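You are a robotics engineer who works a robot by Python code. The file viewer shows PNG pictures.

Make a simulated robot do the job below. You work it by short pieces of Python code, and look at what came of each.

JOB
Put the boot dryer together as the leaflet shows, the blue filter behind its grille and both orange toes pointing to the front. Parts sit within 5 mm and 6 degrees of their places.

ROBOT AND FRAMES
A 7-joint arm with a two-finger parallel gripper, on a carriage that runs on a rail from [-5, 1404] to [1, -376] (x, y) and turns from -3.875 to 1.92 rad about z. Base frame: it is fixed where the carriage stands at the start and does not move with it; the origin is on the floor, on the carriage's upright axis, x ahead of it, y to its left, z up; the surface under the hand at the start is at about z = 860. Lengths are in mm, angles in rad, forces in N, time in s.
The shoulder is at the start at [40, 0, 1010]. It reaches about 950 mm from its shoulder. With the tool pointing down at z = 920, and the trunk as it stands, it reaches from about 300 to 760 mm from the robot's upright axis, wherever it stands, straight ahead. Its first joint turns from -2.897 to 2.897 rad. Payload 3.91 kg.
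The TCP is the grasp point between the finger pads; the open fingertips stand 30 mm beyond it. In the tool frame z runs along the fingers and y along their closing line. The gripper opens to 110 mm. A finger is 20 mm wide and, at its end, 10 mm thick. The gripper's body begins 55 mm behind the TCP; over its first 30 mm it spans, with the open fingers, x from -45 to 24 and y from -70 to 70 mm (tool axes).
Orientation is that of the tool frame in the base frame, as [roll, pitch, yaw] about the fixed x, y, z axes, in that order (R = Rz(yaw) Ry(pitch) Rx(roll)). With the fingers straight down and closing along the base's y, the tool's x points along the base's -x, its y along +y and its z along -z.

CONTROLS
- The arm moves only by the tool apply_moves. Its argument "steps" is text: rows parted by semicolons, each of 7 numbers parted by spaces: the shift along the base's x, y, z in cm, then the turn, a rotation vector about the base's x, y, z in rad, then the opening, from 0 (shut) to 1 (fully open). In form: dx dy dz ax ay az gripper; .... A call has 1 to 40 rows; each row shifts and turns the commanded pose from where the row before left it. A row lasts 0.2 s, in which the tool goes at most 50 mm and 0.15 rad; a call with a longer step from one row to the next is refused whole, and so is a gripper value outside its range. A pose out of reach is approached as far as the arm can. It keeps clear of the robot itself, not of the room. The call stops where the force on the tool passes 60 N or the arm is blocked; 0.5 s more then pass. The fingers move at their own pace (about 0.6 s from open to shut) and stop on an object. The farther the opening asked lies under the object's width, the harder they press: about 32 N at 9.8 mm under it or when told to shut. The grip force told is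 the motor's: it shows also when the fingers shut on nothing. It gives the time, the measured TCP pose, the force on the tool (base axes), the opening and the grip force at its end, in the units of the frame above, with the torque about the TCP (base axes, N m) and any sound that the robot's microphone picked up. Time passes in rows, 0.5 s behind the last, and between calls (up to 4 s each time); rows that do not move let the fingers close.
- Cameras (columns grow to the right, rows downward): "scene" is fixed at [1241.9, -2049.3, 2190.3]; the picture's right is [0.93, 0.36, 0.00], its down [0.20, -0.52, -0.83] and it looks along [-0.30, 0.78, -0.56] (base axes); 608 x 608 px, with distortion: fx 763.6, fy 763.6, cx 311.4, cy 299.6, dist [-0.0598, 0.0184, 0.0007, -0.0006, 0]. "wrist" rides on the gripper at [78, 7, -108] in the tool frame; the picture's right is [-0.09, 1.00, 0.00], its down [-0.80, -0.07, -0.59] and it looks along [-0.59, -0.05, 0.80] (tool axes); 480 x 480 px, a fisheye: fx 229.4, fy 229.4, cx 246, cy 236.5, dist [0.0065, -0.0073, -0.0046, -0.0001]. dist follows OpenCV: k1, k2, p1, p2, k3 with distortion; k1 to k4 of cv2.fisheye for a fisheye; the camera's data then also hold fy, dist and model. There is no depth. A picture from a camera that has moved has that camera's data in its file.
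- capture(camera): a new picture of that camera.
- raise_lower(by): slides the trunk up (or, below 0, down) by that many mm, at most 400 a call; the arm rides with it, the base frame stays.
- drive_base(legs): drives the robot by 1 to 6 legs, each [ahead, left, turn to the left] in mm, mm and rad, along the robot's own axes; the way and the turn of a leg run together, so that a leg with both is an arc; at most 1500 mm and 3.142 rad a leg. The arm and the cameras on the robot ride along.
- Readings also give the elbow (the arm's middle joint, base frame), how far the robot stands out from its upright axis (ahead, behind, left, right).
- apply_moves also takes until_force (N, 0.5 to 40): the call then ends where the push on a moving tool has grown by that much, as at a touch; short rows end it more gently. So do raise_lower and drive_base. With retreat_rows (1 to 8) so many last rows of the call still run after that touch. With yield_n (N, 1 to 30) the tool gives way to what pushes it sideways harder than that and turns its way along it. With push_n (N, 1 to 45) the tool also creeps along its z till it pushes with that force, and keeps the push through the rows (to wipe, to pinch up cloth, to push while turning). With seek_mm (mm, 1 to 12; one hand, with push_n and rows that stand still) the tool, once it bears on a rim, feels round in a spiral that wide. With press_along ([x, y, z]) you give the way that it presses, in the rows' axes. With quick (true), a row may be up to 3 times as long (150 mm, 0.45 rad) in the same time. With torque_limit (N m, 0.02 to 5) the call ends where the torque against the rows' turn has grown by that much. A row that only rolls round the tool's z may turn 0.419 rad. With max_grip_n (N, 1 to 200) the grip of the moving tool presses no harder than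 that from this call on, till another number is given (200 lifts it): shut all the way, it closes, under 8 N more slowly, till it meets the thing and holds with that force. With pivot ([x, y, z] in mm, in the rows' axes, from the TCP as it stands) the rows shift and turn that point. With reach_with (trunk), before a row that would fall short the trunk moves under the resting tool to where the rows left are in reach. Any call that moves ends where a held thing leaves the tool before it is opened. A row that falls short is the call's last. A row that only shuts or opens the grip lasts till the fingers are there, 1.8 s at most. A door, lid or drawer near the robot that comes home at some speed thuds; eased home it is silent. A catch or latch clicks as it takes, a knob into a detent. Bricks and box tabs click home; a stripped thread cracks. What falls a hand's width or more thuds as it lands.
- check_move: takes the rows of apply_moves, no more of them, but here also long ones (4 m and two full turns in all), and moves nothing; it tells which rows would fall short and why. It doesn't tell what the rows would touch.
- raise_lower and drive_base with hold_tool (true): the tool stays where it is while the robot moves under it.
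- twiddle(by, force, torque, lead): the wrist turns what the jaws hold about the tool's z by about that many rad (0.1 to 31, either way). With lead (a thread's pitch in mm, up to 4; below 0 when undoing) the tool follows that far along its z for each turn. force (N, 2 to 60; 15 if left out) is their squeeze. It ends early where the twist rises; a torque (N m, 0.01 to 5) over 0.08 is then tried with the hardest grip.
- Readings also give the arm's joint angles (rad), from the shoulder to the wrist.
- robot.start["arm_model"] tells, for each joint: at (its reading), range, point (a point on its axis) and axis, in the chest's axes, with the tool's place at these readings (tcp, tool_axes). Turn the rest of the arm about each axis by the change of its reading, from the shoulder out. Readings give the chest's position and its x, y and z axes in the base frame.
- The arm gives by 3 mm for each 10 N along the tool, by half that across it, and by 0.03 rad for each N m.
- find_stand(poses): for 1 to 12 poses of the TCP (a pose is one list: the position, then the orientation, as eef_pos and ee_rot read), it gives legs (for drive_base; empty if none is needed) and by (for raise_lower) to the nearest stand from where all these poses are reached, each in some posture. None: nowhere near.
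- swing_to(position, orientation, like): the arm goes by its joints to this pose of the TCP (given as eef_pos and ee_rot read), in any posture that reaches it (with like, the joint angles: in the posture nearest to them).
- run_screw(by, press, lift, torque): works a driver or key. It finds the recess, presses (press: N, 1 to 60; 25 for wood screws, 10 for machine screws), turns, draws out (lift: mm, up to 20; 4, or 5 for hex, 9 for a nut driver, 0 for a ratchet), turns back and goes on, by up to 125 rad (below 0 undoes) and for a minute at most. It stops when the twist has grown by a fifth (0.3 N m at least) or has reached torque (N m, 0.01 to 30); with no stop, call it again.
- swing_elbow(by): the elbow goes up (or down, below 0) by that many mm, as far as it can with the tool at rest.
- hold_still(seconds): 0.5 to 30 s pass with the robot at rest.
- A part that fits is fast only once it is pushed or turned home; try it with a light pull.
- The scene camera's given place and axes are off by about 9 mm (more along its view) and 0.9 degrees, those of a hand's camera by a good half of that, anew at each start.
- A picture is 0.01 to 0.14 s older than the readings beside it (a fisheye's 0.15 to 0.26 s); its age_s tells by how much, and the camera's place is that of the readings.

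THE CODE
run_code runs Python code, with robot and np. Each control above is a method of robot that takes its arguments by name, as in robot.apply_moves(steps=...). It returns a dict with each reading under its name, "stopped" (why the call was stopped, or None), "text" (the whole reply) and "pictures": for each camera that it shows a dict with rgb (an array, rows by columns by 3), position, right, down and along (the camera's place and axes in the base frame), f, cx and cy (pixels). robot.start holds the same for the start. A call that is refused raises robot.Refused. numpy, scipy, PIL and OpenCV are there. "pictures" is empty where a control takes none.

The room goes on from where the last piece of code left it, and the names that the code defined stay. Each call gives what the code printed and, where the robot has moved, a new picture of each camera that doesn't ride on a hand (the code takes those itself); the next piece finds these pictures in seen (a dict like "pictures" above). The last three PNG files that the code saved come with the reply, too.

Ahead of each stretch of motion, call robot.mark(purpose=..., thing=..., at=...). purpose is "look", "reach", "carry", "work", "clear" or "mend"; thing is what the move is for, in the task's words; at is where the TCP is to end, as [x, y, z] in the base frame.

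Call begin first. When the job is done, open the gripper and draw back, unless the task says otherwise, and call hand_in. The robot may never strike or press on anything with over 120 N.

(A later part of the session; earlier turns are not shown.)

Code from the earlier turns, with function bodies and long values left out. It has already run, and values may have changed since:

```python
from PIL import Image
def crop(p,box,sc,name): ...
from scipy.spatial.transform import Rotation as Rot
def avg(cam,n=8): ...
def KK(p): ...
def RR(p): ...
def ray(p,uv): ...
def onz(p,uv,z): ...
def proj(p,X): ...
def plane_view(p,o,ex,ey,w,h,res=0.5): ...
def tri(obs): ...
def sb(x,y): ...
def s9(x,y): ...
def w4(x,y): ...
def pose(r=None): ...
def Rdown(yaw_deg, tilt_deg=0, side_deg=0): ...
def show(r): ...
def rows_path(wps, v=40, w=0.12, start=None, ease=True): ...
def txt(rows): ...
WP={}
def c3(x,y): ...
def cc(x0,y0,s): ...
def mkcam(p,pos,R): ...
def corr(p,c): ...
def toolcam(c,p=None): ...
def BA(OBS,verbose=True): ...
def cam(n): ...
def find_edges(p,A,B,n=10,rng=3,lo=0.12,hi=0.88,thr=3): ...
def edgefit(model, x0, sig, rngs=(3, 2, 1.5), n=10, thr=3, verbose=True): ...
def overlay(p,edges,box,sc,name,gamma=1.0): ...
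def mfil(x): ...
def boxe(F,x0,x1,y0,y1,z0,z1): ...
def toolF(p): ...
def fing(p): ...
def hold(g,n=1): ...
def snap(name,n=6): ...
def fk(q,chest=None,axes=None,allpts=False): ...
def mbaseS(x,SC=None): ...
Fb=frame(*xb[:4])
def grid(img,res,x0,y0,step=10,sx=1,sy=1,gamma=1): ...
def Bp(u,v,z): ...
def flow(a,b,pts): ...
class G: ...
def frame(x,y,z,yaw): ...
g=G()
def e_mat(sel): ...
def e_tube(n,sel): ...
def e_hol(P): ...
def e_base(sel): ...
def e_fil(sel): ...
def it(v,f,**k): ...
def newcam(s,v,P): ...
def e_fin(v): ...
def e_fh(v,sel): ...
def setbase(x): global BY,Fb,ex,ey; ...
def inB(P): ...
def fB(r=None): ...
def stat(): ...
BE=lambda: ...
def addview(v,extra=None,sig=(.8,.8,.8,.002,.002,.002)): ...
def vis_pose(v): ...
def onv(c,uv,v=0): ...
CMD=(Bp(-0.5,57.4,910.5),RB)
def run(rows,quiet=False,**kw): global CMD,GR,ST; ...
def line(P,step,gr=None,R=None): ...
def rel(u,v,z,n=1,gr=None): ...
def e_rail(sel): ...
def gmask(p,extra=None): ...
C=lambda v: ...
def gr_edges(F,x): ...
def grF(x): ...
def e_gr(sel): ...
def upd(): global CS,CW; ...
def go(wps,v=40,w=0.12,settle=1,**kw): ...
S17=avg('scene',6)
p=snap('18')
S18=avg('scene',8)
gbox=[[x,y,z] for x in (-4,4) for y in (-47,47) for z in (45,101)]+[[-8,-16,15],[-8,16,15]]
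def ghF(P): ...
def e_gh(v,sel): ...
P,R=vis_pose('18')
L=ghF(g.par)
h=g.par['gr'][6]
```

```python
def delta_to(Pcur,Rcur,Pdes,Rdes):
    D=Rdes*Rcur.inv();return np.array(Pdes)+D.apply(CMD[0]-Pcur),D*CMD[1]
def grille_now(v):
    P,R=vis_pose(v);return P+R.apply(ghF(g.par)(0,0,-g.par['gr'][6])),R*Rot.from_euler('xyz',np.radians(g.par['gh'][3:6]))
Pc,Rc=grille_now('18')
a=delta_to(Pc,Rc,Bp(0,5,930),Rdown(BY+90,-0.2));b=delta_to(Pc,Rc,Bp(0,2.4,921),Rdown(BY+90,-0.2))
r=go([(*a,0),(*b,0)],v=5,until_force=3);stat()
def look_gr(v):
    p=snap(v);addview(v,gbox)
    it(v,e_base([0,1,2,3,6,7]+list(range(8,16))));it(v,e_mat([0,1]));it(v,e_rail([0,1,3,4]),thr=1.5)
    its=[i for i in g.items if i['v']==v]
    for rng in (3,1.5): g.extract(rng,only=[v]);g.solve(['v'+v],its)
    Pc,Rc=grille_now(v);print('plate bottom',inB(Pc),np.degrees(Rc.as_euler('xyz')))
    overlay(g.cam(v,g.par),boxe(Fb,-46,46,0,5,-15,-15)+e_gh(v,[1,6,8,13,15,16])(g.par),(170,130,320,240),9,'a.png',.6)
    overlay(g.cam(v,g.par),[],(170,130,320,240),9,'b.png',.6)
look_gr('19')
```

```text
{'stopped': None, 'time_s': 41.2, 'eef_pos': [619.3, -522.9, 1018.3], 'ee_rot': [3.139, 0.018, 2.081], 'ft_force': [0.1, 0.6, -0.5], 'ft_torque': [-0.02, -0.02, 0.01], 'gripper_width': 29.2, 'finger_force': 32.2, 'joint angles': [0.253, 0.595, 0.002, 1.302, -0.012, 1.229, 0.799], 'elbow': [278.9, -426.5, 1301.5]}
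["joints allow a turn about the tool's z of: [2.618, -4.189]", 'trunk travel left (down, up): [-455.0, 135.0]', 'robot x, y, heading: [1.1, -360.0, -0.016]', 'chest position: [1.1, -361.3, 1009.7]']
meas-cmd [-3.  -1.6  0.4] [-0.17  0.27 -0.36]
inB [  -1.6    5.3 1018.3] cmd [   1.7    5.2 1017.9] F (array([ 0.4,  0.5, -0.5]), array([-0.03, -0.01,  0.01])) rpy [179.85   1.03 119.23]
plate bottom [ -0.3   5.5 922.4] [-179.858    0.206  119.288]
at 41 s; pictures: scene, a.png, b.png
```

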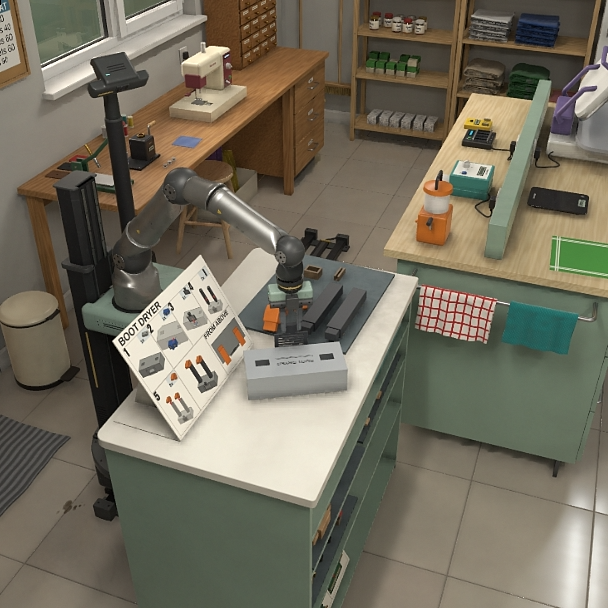

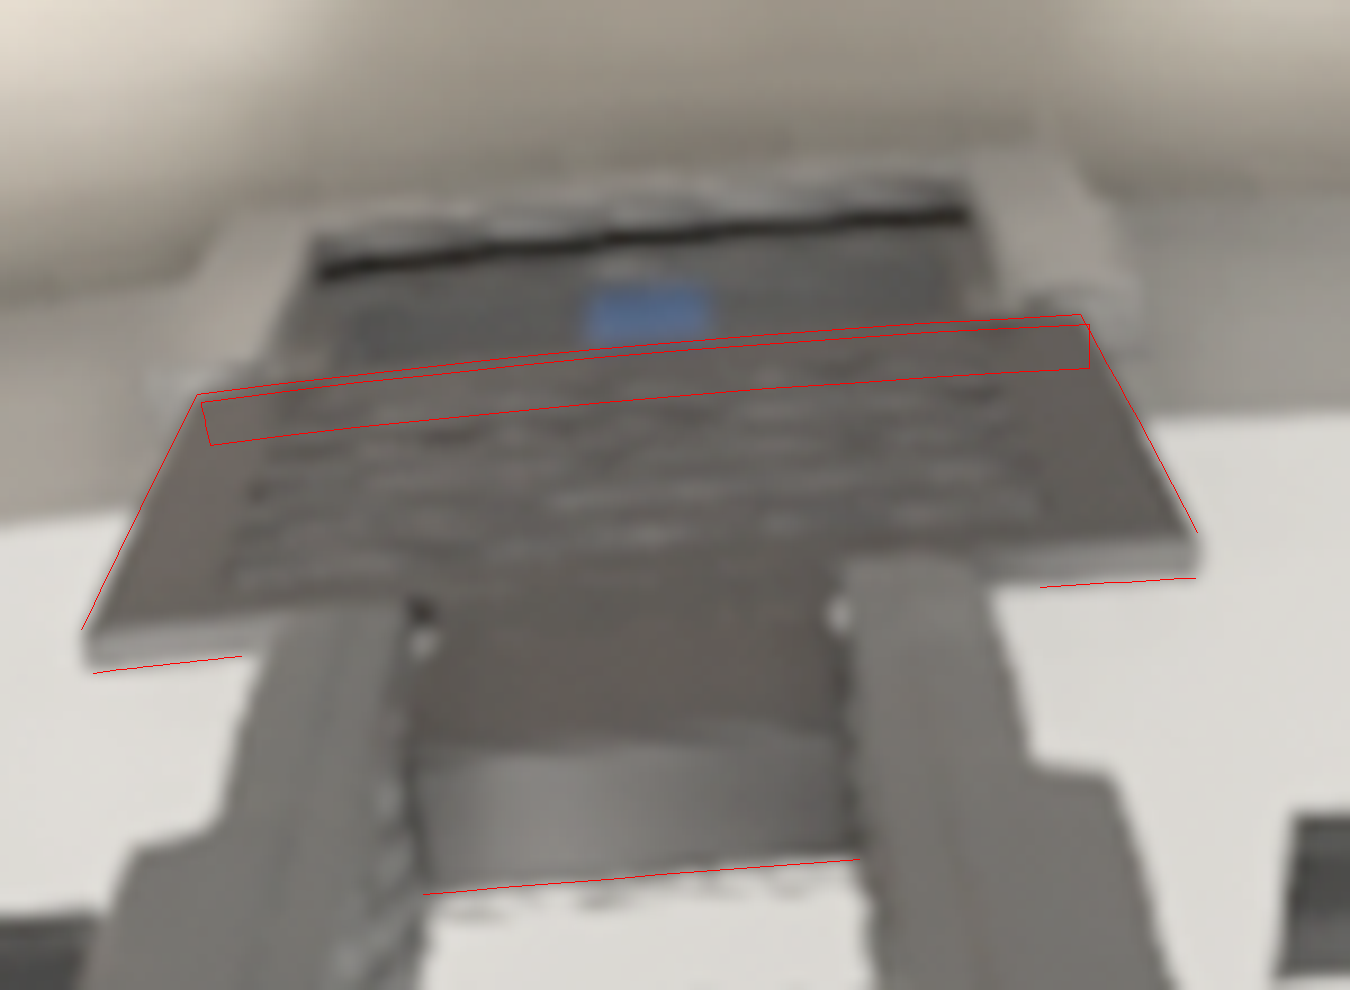

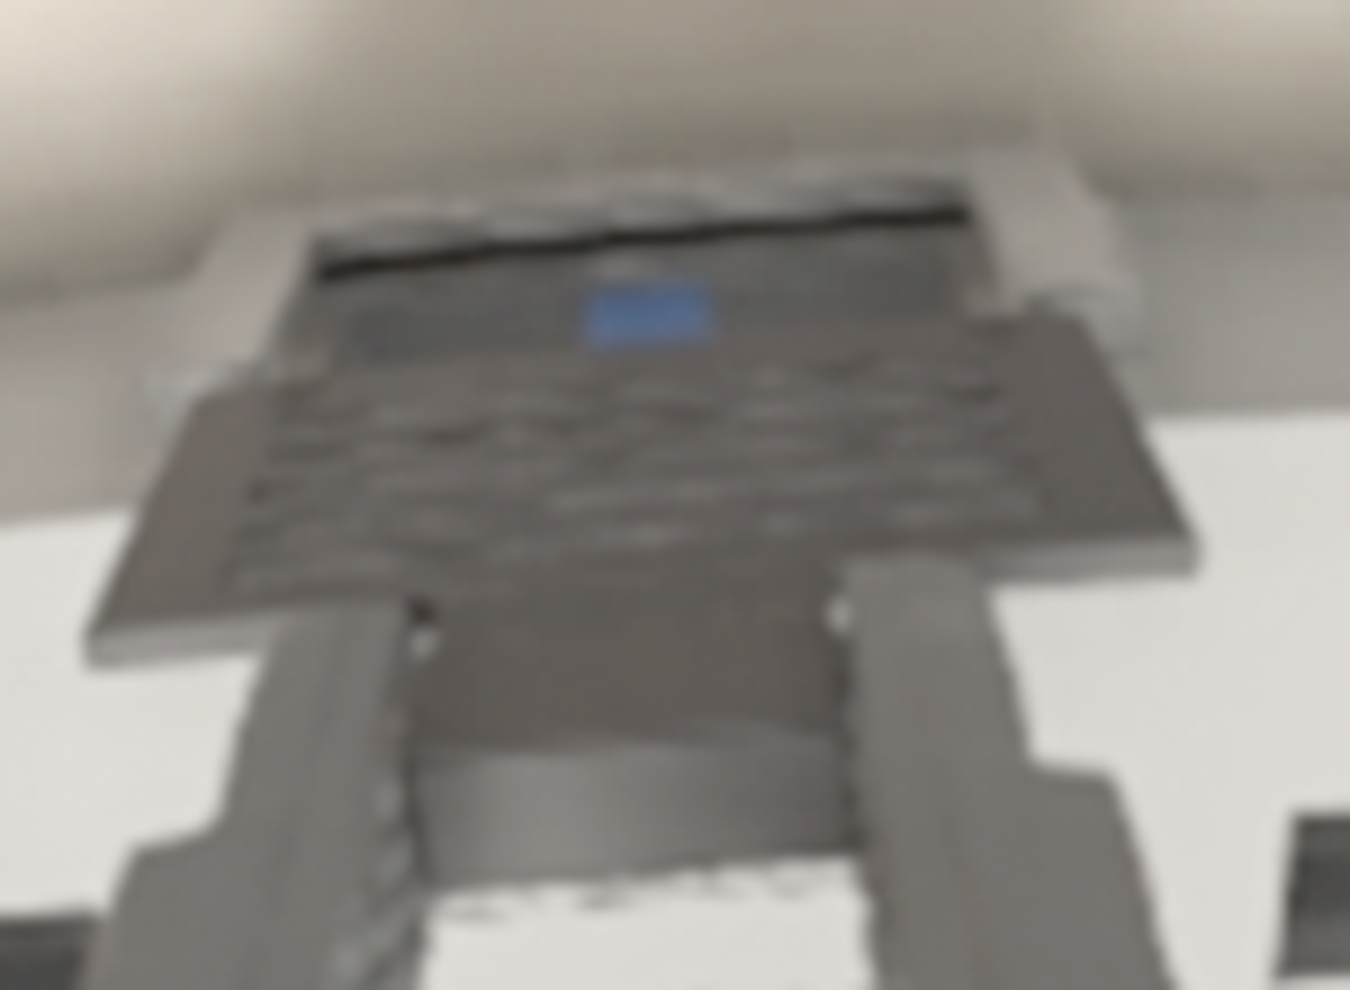

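```python
r=run(rel(0,-3.3,-1,3)+hold(0,2),until_force=3);stat();look_gr('20')
```

```text
{'stopped': None, 'time_s': 42.4, 'eef_pos': [622.2, -524.7, 1019.1], 'ee_rot': [3.141, 0.013, 2.081], 'ft_force': [-1.5, 2.6, 0.4], 'ft_torque': [0.18, 0.12, -0.05], 'gripper_width': 29.2, 'finger_force': 33.0, 'joint angles': [0.258, 0.606, 0.003, 1.283, -0.009, 1.243, 0.794], 'elbow': [277.9, -429.0, 1302.5]}
['mean force: [-1.38, 1.57, -0.09]', "joints allow a turn about the tool's z of: [2.443, -4.189]", 'trunk travel left (down, up): [-455.0, 135.0]', 'robot x, y, heading: [1.1, -360.0, -0.016]', 'chest position: [1.0, -361.1, 1009.7]']
meas-cmd [-1.7 -0.5  2.2] [ 0.02  0.51 -0.36]
inB [   0.     2.3 1019.1] cmd [   1.7    1.9 1016.9] F (array([-0.4,  2. , -0.1]), array([ 0.22,  0.02, -0.05])) rpy [179.97   0.74 119.23]
plate bottom [ -0.2   2.  922.6] [-179.765   -0.099  119.174]
at 42 s; pictures: scene, a.png, b.png
```

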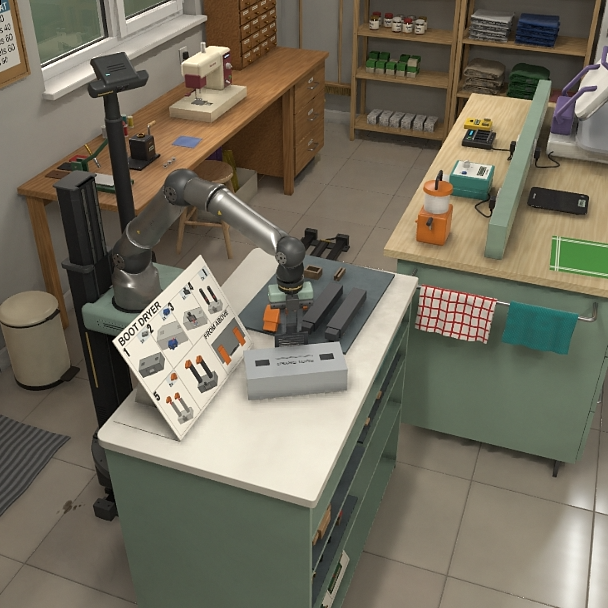

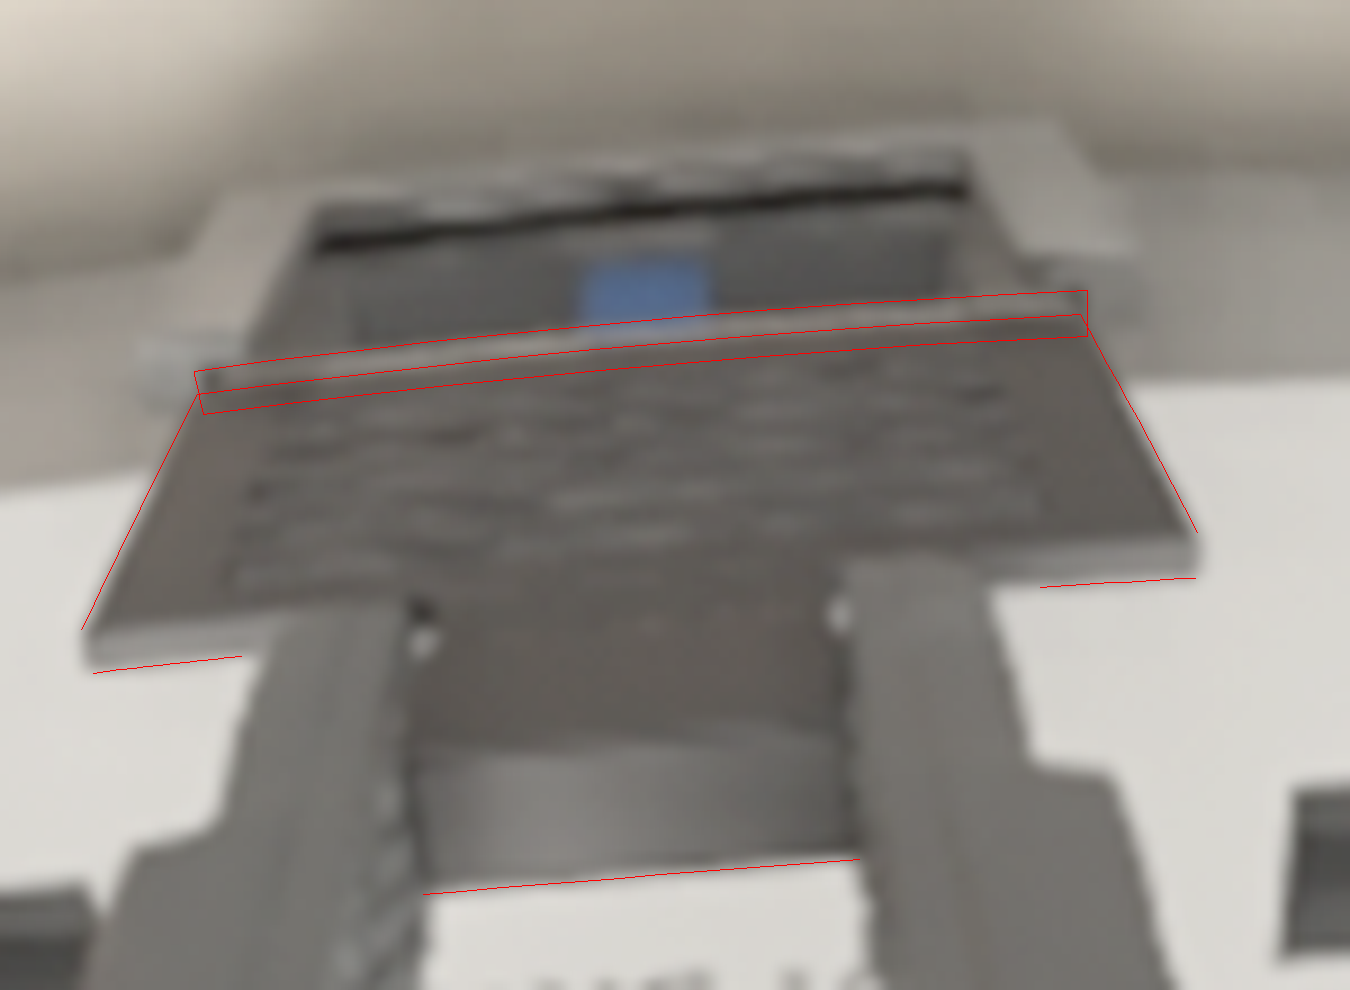

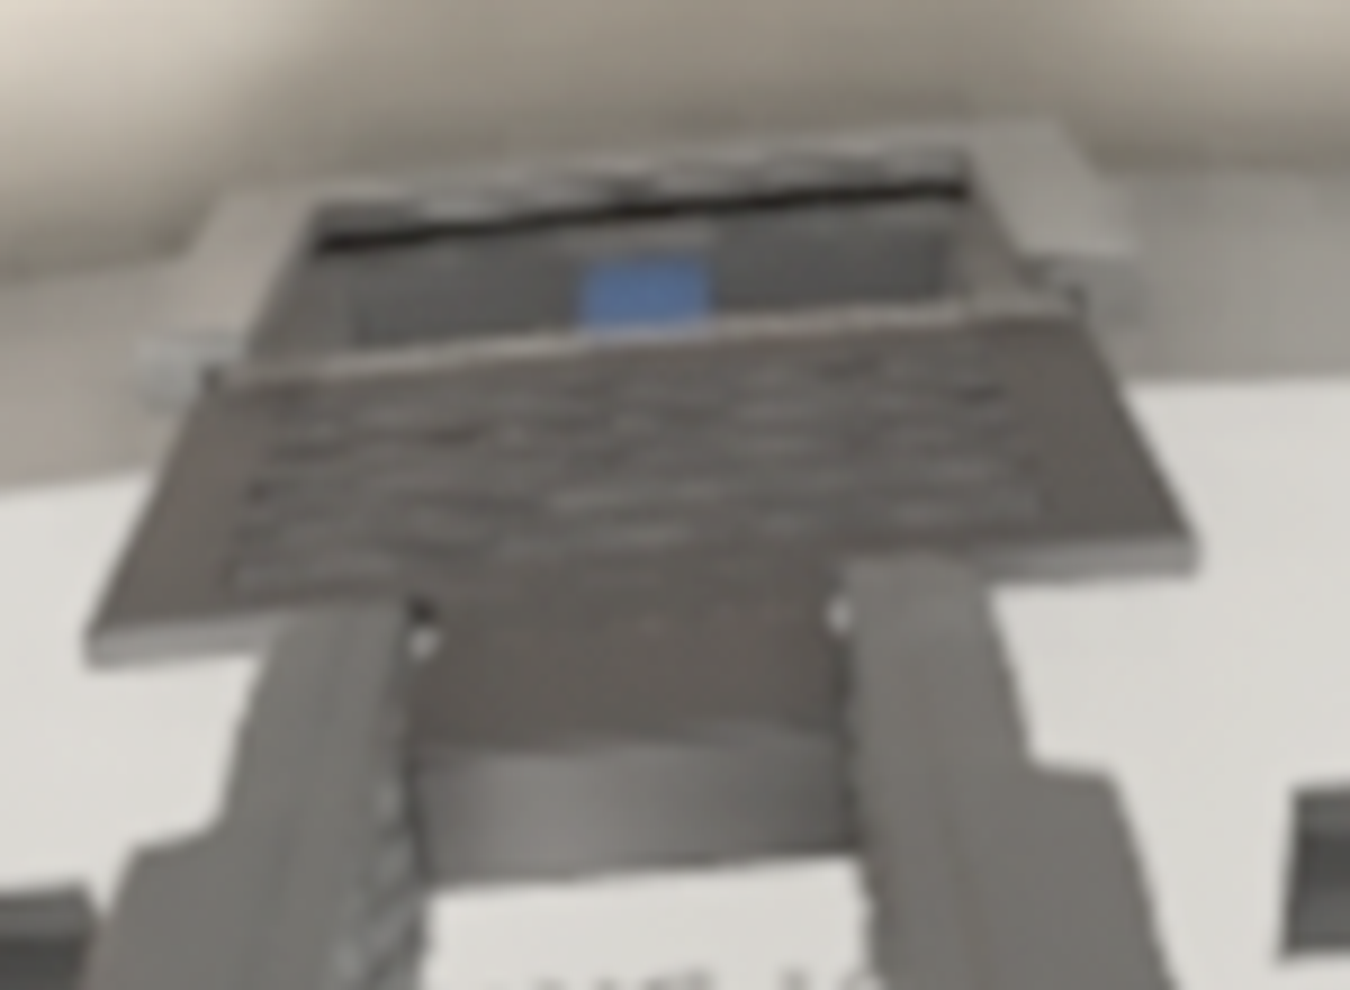

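```python
r=run(rel(0,0.5,-14,5)+hold(0,1),until_force=5);stat();look_gr('21')
```

```text
{'stopped': None, 'time_s': 43.8, 'eef_pos': [622.1, -524.2, 1003.0], 'ee_rot': [3.14, 0.016, 2.081], 'ft_force': [-1.5, 1.0, -0.2], 'ft_torque': [0.04, 0.08, -0.03], 'gripper_width': 29.2, 'finger_force': 31.6, 'joint angles': [0.255, 0.614, 0.0, 1.311, -0.01, 1.204, 0.796], 'elbow': [282.9, -427.2, 1295.9]}
["joints allow a turn about the tool's z of: [2.793, -4.189]", 'trunk travel left (down, up): [-455.0, 135.0]', 'robot x, y, heading: [1.1, -360.0, -0.016]', 'chest position: [1.2, -361.2, 1009.7]']
meas-cmd [-1.5 -0.4  0.1] [-0.1   0.38 -0.36]
inB [   0.2    2.8 1003. ] cmd [   1.7    2.4 1002.9] F (array([-0.8,  1.6, -0.2]), array([ 0.07,  0.05, -0.03])) rpy [179.91   0.92 119.23]
plate bottom [ -0.3   2.  908.9] [-179.808    0.103  119.152]
at 44 s; pictures: scene, a.png, b.png
```

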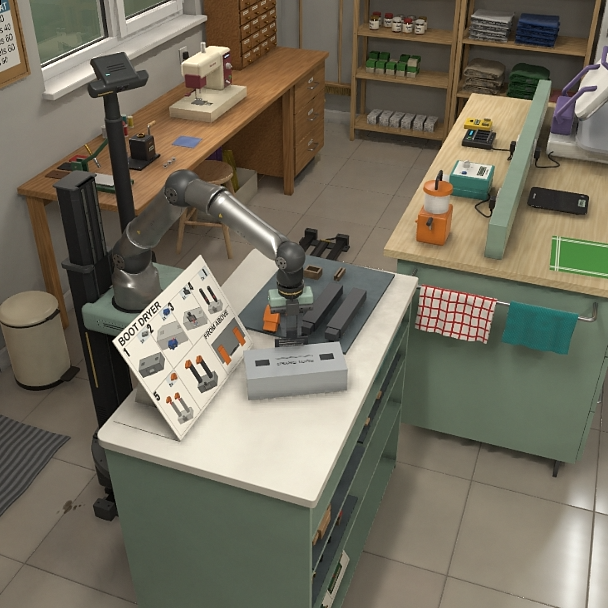

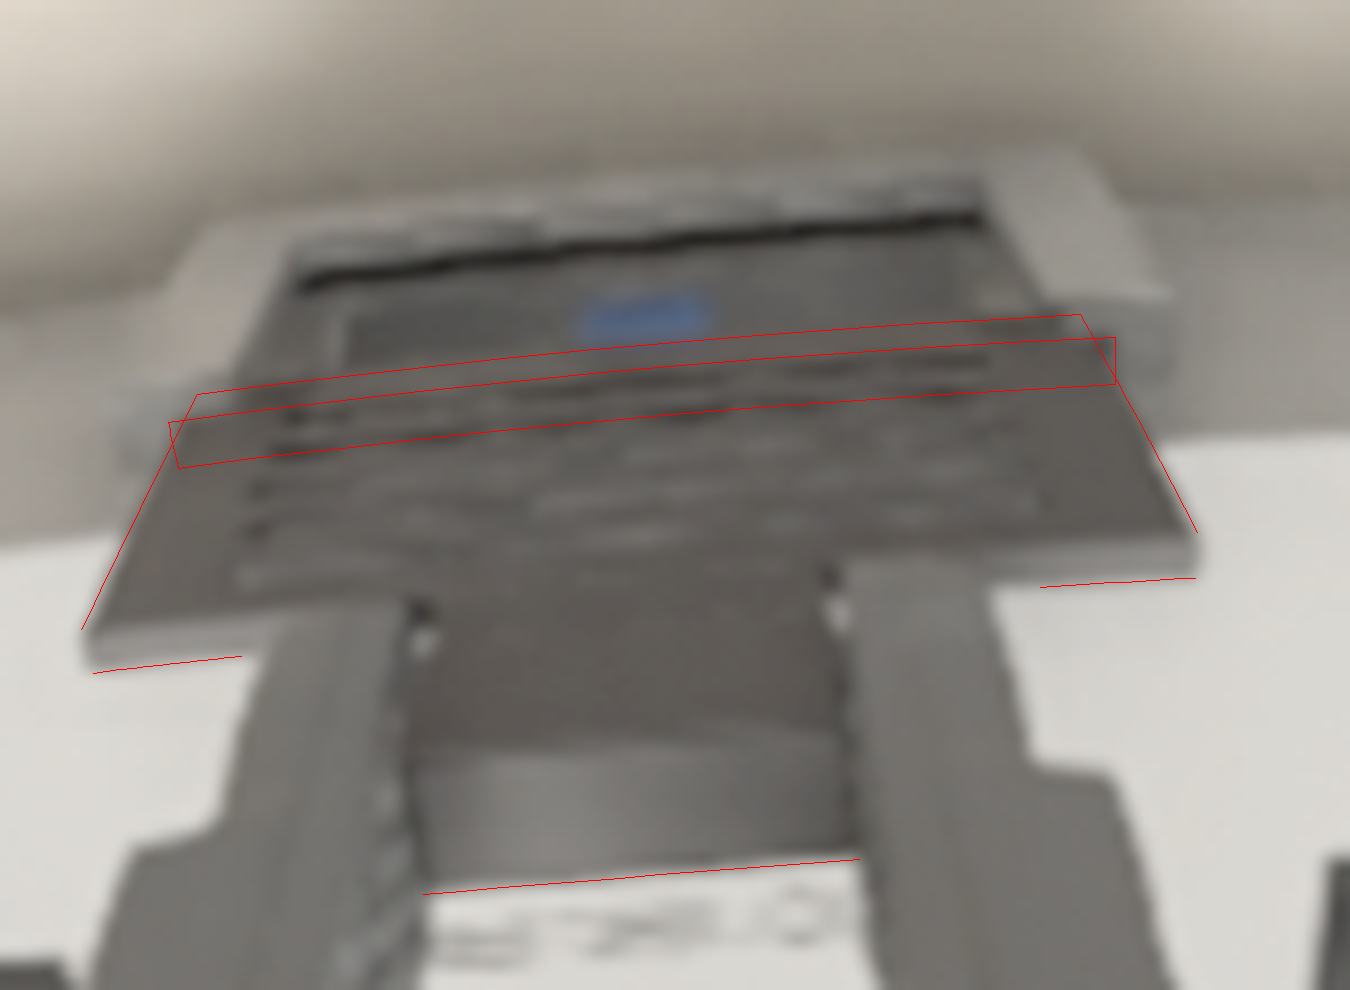

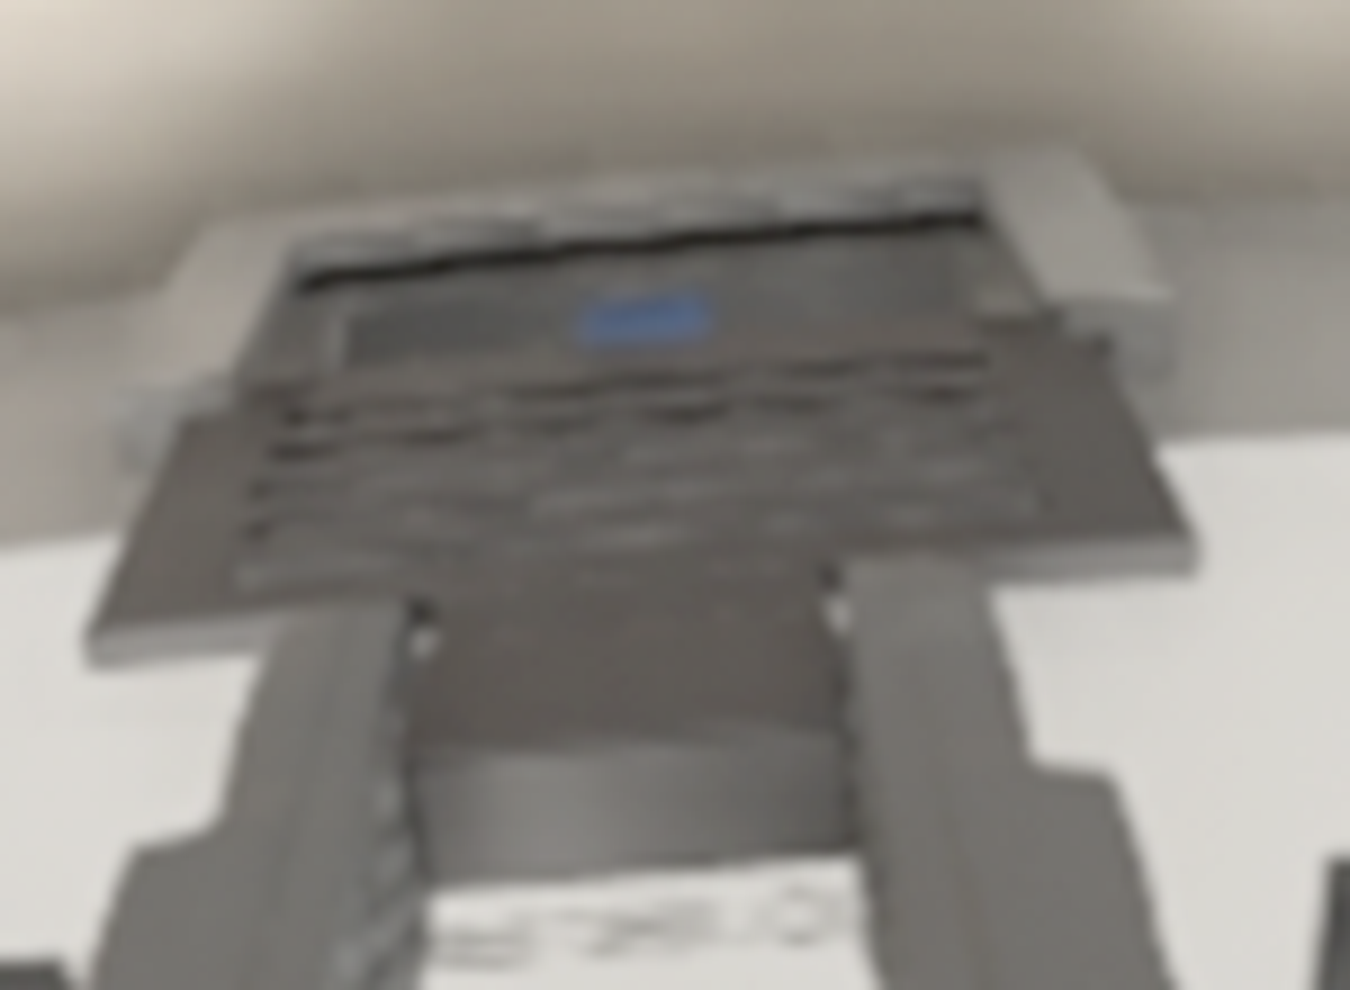

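```python
robot.mark(purpose='work',thing='grille',at=Bp(0,3,966).tolist())
r=run(rel(-0.2,0.5,-10,2)+rel(0,0,-15,3)+rel(0,0,-21,7),until_force=10);stat();look_gr('22')
```

```text
{'stopped': "stopped in row 12: the force on the tool changed by as much as was asked; the commanded pose now lies on the row's line, as far along as the tool got", 'time_s': 46.8, 'eef_pos': [622.2, -523.9, 967.7], 'ee_rot': [3.138, 0.016, 2.081], 'ft_force': [-1.0, 2.5, 0.9], 'ft_torque': [0.07, 0.08, -0.02], 'gripper_width': 29.2, 'finger_force': 31.8, 'joint angles': [0.253, 0.644, -0.003, 1.365, -0.009, 1.119, 0.794], 'elbow': [290.1, -427.2, 1290.1]}
["joints allow a turn about the tool's z of: [2.793, -4.363]", 'trunk travel left (down, up): [-454.0, 136.0]', 'robot x, y, heading: [1.1, -360.0, -0.016]', 'chest position: [1.0, -361.1, 1009.6]', "stopped in row 12: the force on the tool changed by as much as was asked; the commanded pose now lies on the row's line, as far along as the tool got"]
meas-cmd [-1.  -0.5  4.8] [-0.05  0.28 -0.36]
inB [  0.4   3.  967.7] cmd [  1.5   2.9 962.9] F (array([0.3, 2.7, 0.9]), array([ 0.1 ,  0.04, -0.02])) rpy [179.79   0.92 119.23]
plate bottom [  0.4   2.3 871.1] [-179.851    0.007  119.238]
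at 47 s; pictures: scene, a.png, b.png
```

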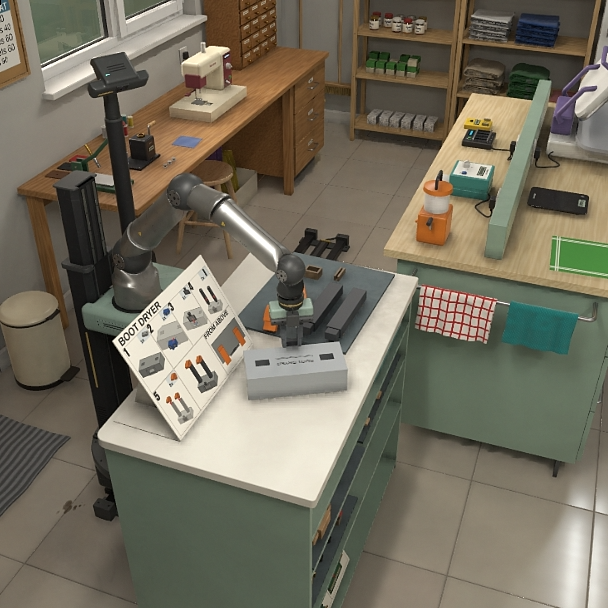

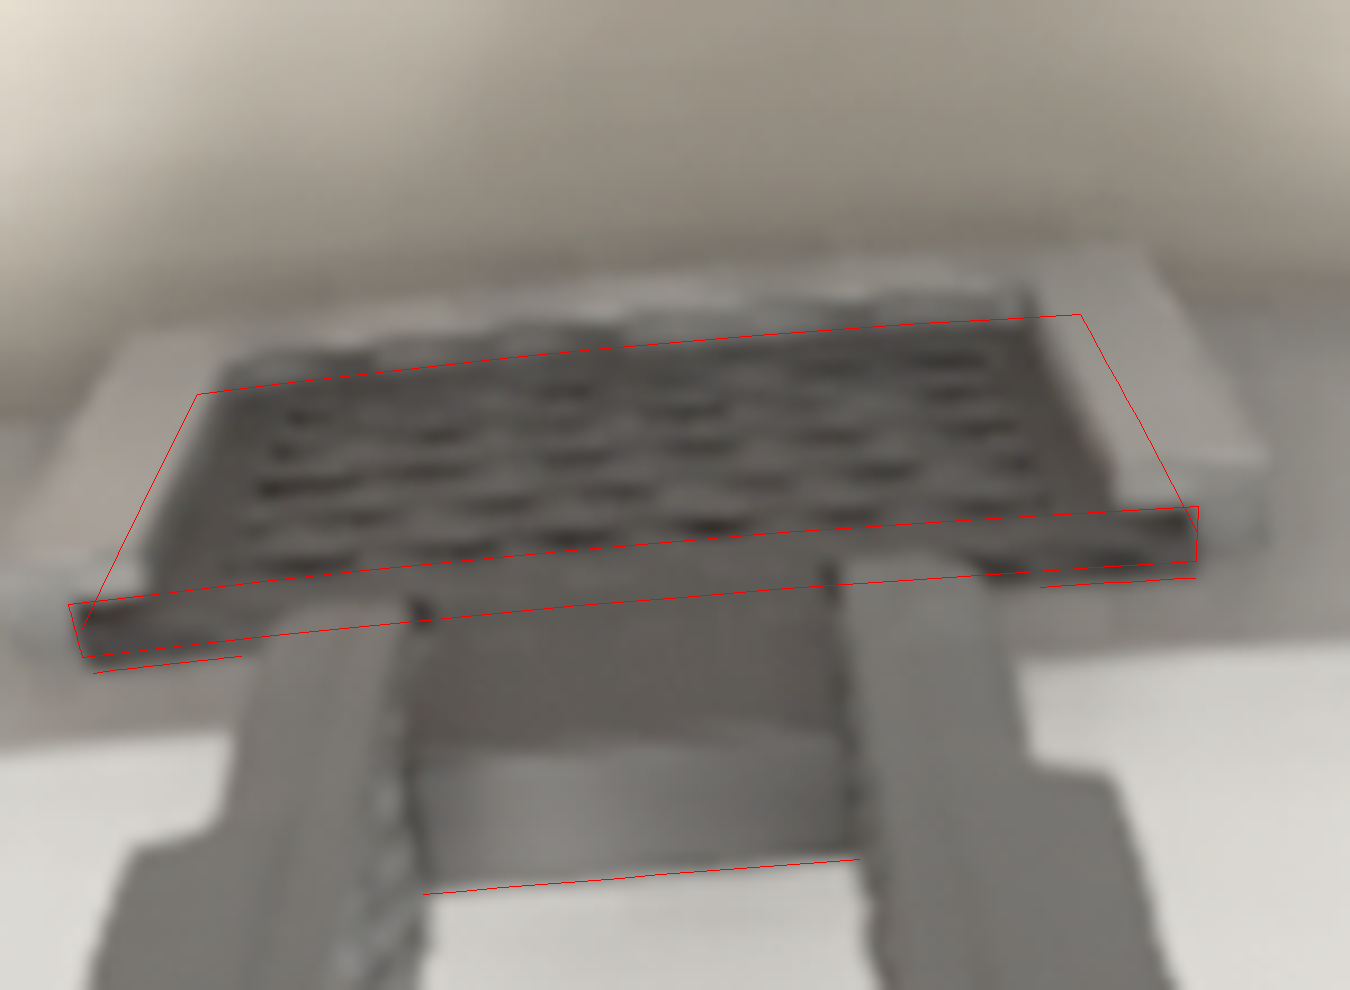

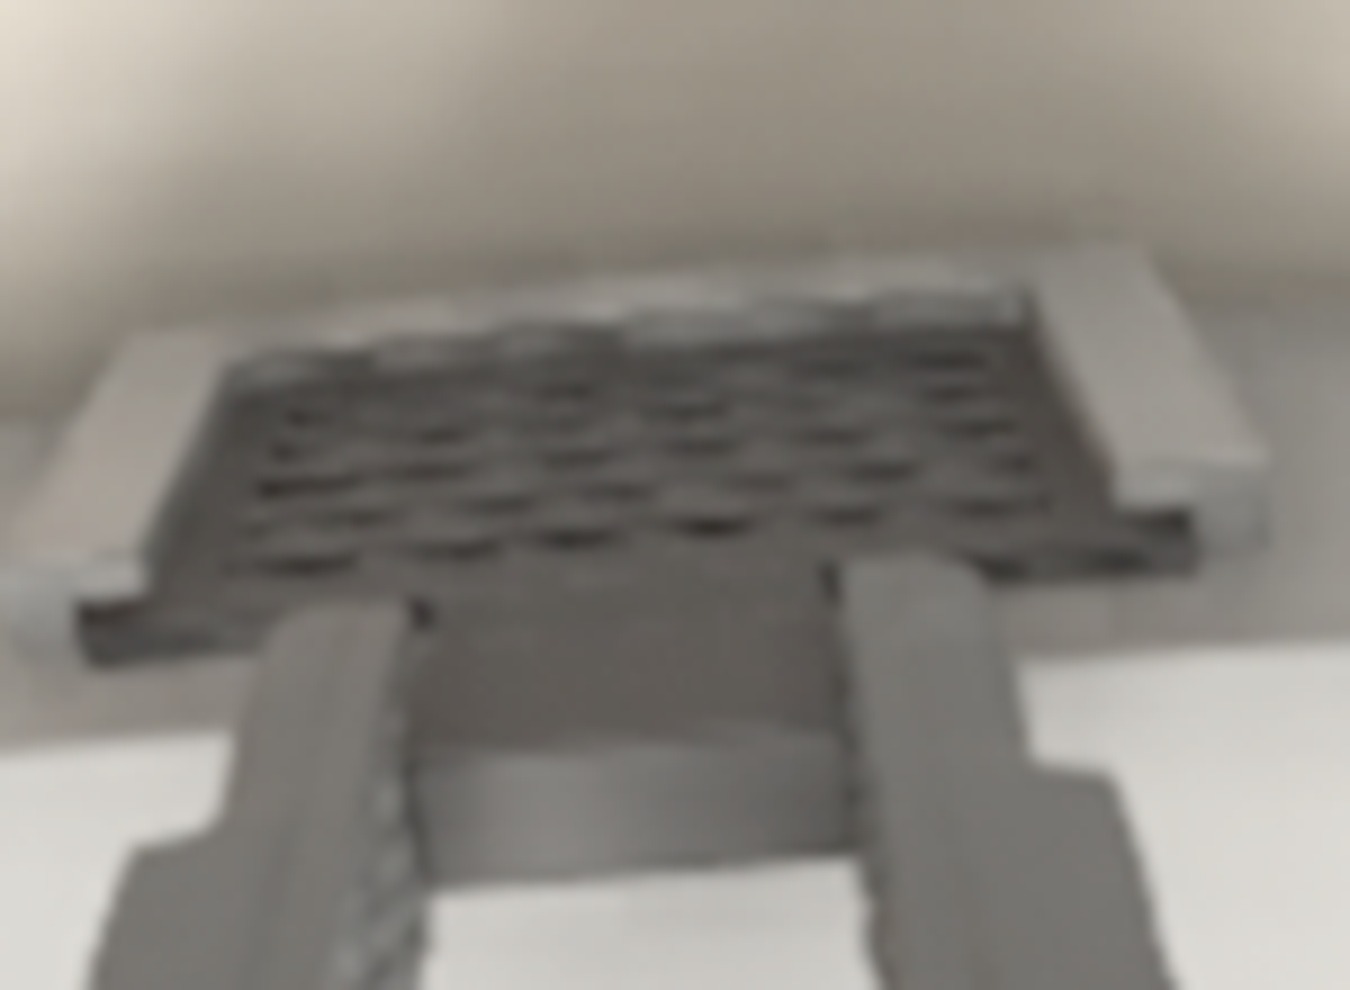

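```python
r=run(hold(0,8),push_n=20);stat();look_gr('23')
```

```text
{'stopped': None, 'time_s': 48.5, 'eef_pos': [622.1, -523.9, 967.6], 'ee_rot': [3.139, 0.02, 2.081], 'ft_force': [-1.9, 3.4, 20.3], 'ft_torque': [0.08, 0.24, -0.02], 'gripper_width': 29.2, 'finger_force': 32.2, 'joint angles': [0.251, 0.648, -0.005, 1.363, -0.009, 1.117, 0.794], 'elbow': [293.7, -427.7, 1289.3]}
['mean force: [-1.86, 3.09, 17.4]', "joints allow a turn about the tool's z of: [2.793, -4.363]", 'trunk travel left (down, up): [-454.0, 136.0]', 'robot x, y, heading: [1.1, -360.0, -0.016]', 'chest position: [0.8, -359.7, 1009.7]']
meas-cmd [-1.1 -0.5  4.7] [-0.27  0.22 -0.36]
inB [  0.3   3.1 967.6] cmd [  0.3   3.1 967.6] F (array([-0.1,  3.6, 17.4]), array([ 0.19,  0.17, -0.02])) rpy [179.85   1.15 119.23]
plate bottom [  0.4   2.2 870.9] [-179.877    0.13   119.225]
at 49 s; pictures: scene, a.png, b.png
```

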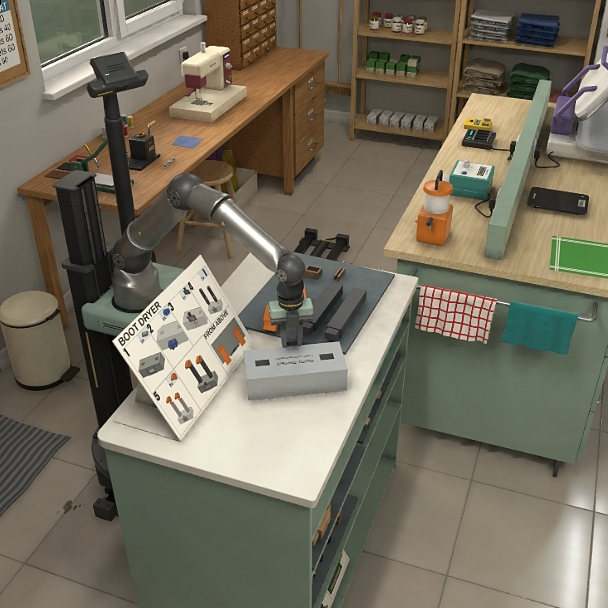

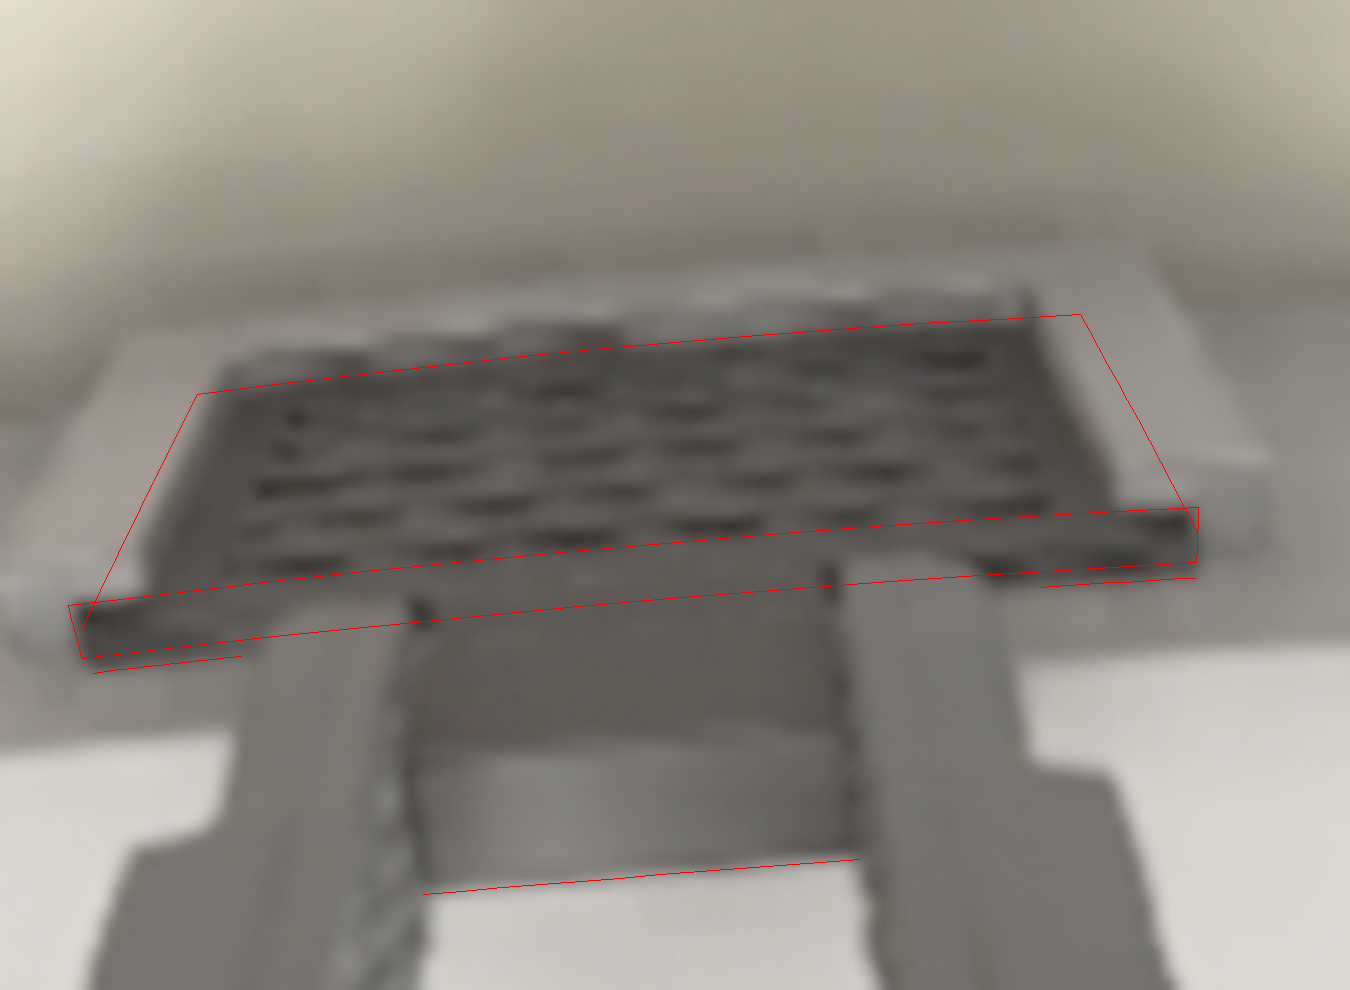

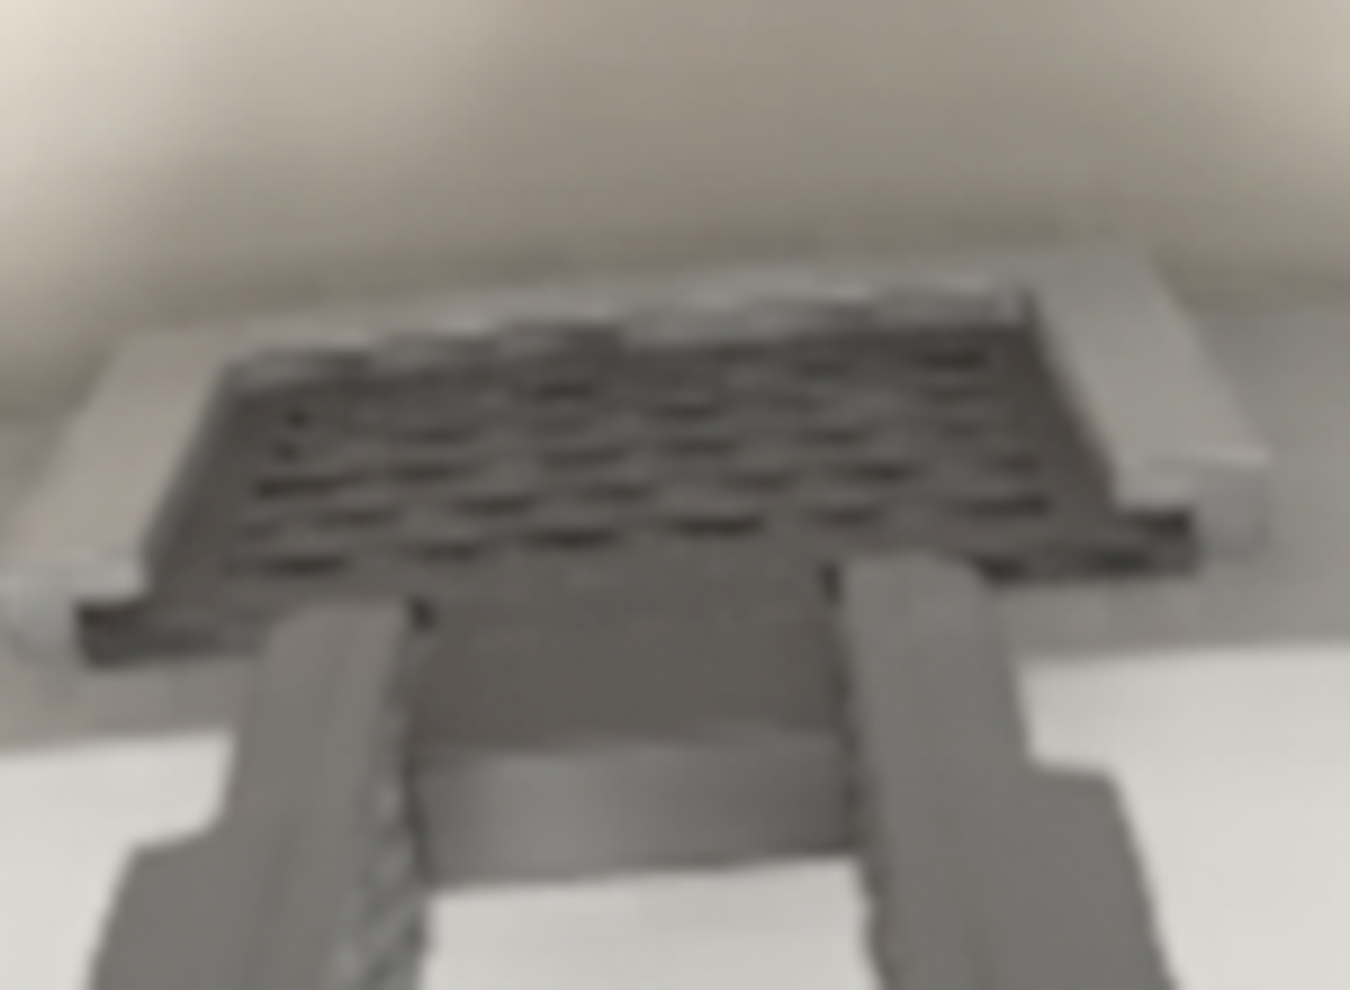

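```python
CMD=(Bp(1.5,2.9,960.2),WP['22']['cmd'][1])
C=lambda v:g.cam(v,g.par)
T1={'ridge R':[('14',c3(487,438)),('7',c3(161,357)),('8c',c3(262,211)),('9',c3(500,134)),('0',w4(607,422))],
'ridge L':[('14',c3(356,385)),('7',c3(83,352)),('9',c3(252,122)),('0',w4(590,340))],
'rear top R':[('14',c3(457,504)),('8c',c3(260,335)),('9',c3(512,252)),('0',w4(545,424))],
'rear top L':[('14',c3(339,445)),('8c',c3(146,300)),('9',c3(300,222))],
'tip R':[('14',c3(630,211)),('7',c3(288,152)),('0',w4(750,340))],
'tip L':[('14',c3(515,150)),('0',w4(742,266))],
}
for k,o in T1.items(): print('toe1',k,*tri([(C(v),u) for v,u in o]))
T2={'spigot a':[('15',c3(301,246)),('1',c3(531,416)),('6',c3(156,697))],
'spigot b':[('15',c3(358,298)),('1',c3(602,415)),('6',c3(195,686))],
'heel a':[('15',c3(244,272)),('1',c3(512,450)),('6',c3(140,745))],
'heel b':[('15',c3(311,336)),('1',c3(595,452)),('6',c3(186,738))],
'rear top a':[('15',c3(182,320)),('1',c3(501,498)),('6',c3(137,795))],
'rear top b':[('15',c3(250,388)),('1',c3(588,500)),('6',c3(180,792))],
'ridge a':[('15',c3(144,388)),('1',c3(503,560)),('14',c3(712,10))],
'ridge b':[('15',c3(213,452)),('1',c3(592,562)),('14',c3(900,42))],
'tip a':[('1',c3(526,628)),('14',c3(680,236)),('15',c3(147,465))],
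'tip b':[('1',c3(610,632)),('14',c3(818,254)),('15',c3(212,524))]}
for k,o in T2.items(): print('toe2',k,*tri([(C(v),u) for v,u in o]))
```

```text
toe1 ridge R [ 525.761 -367.768  923.236] [4.1, 5.2, 7.3, 19.7, 6.9]
toe1 ridge L [ 484.338 -372.602  922.969] [3.1, 7.6, 17.7, 9.8]
toe1 rear top R [ 530.605 -395.294  918.463] [2.7, 4.4, 8.3, 3.8]
toe1 rear top L [ 485.544 -398.107  913.544] [1.1, 10.9, 11.7]
toe1 tip R [ 521.909 -295.443  875.261] [0.5, 0.5, 0.5]
toe1 tip L [ 481.158 -297.361  877.918] [0.1, 0.1]
toe2 spigot a [ 478.478 -187.02   881.079] [0.8, 0.5, 0.3]
toe2 spigot b [ 508.008 -168.128  880.575] [0.0, 0.4, 0.4]
toe2 heel a [ 482.098 -198.189  904.908] [1.2, 0.7, 0.9]
toe2 heel b [ 516.089 -178.434  903.302] [1.1, 0.5, 0.8]
toe2 rear top a [ 490.307 -213.509  924.356] [0.1, 0.2, 0.1]
toe2 rear top b [ 524.787 -191.81   925.309] [0.2, 0.2, 0.3]
toe2 ridge a [ 505.49  -236.095  930.692] [0.6, 0.8, 0.3]
toe2 ridge b [ 540.247 -214.122  929.67 ] [1.0, 1.4, 0.4]
toe2 tip a [ 534.368 -289.874  892.788] [1.7, 4.3, 2.6]
toe2 tip b [ 572.534 -269.194  886.988] [2.0, 1.0, 2.5]
at 49 s; pictures: none, as the robot has not moved
```

```python
def sideview(v,c0,hd,side,w=21):
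    f=np.array([np.cos(np.radians(hd)),np.sin(np.radians(hd)),0]);n=np.array([-f[1],f[0],0])
    o=np.array([*c0,945.])+side*w*n-35*f
    return np.array(grid(plane_view(C(v),o,f,[0,0,-1],150,90,0.2),0.2,-35,945,sy=-1,gamma=.8))
A=np.hstack([sideview('6',(507.5,-202.7),-57.8,1),sideview('0',(507.5,-202.7),-57.8,-1)])
B=np.hstack([sideview('7',(508,-394),93.5,-1),sideview('0',(508,-394),93.5,1)])
D=np.hstack([sideview('8c',(508,-394),93.5,-1),sideview('15c',(507.5,-202.7),-57.8,1)])
Image.fromarray(np.vstack([A,B,D])).save('a.png')
```

```text
at 49 s; pictures: a.png
```

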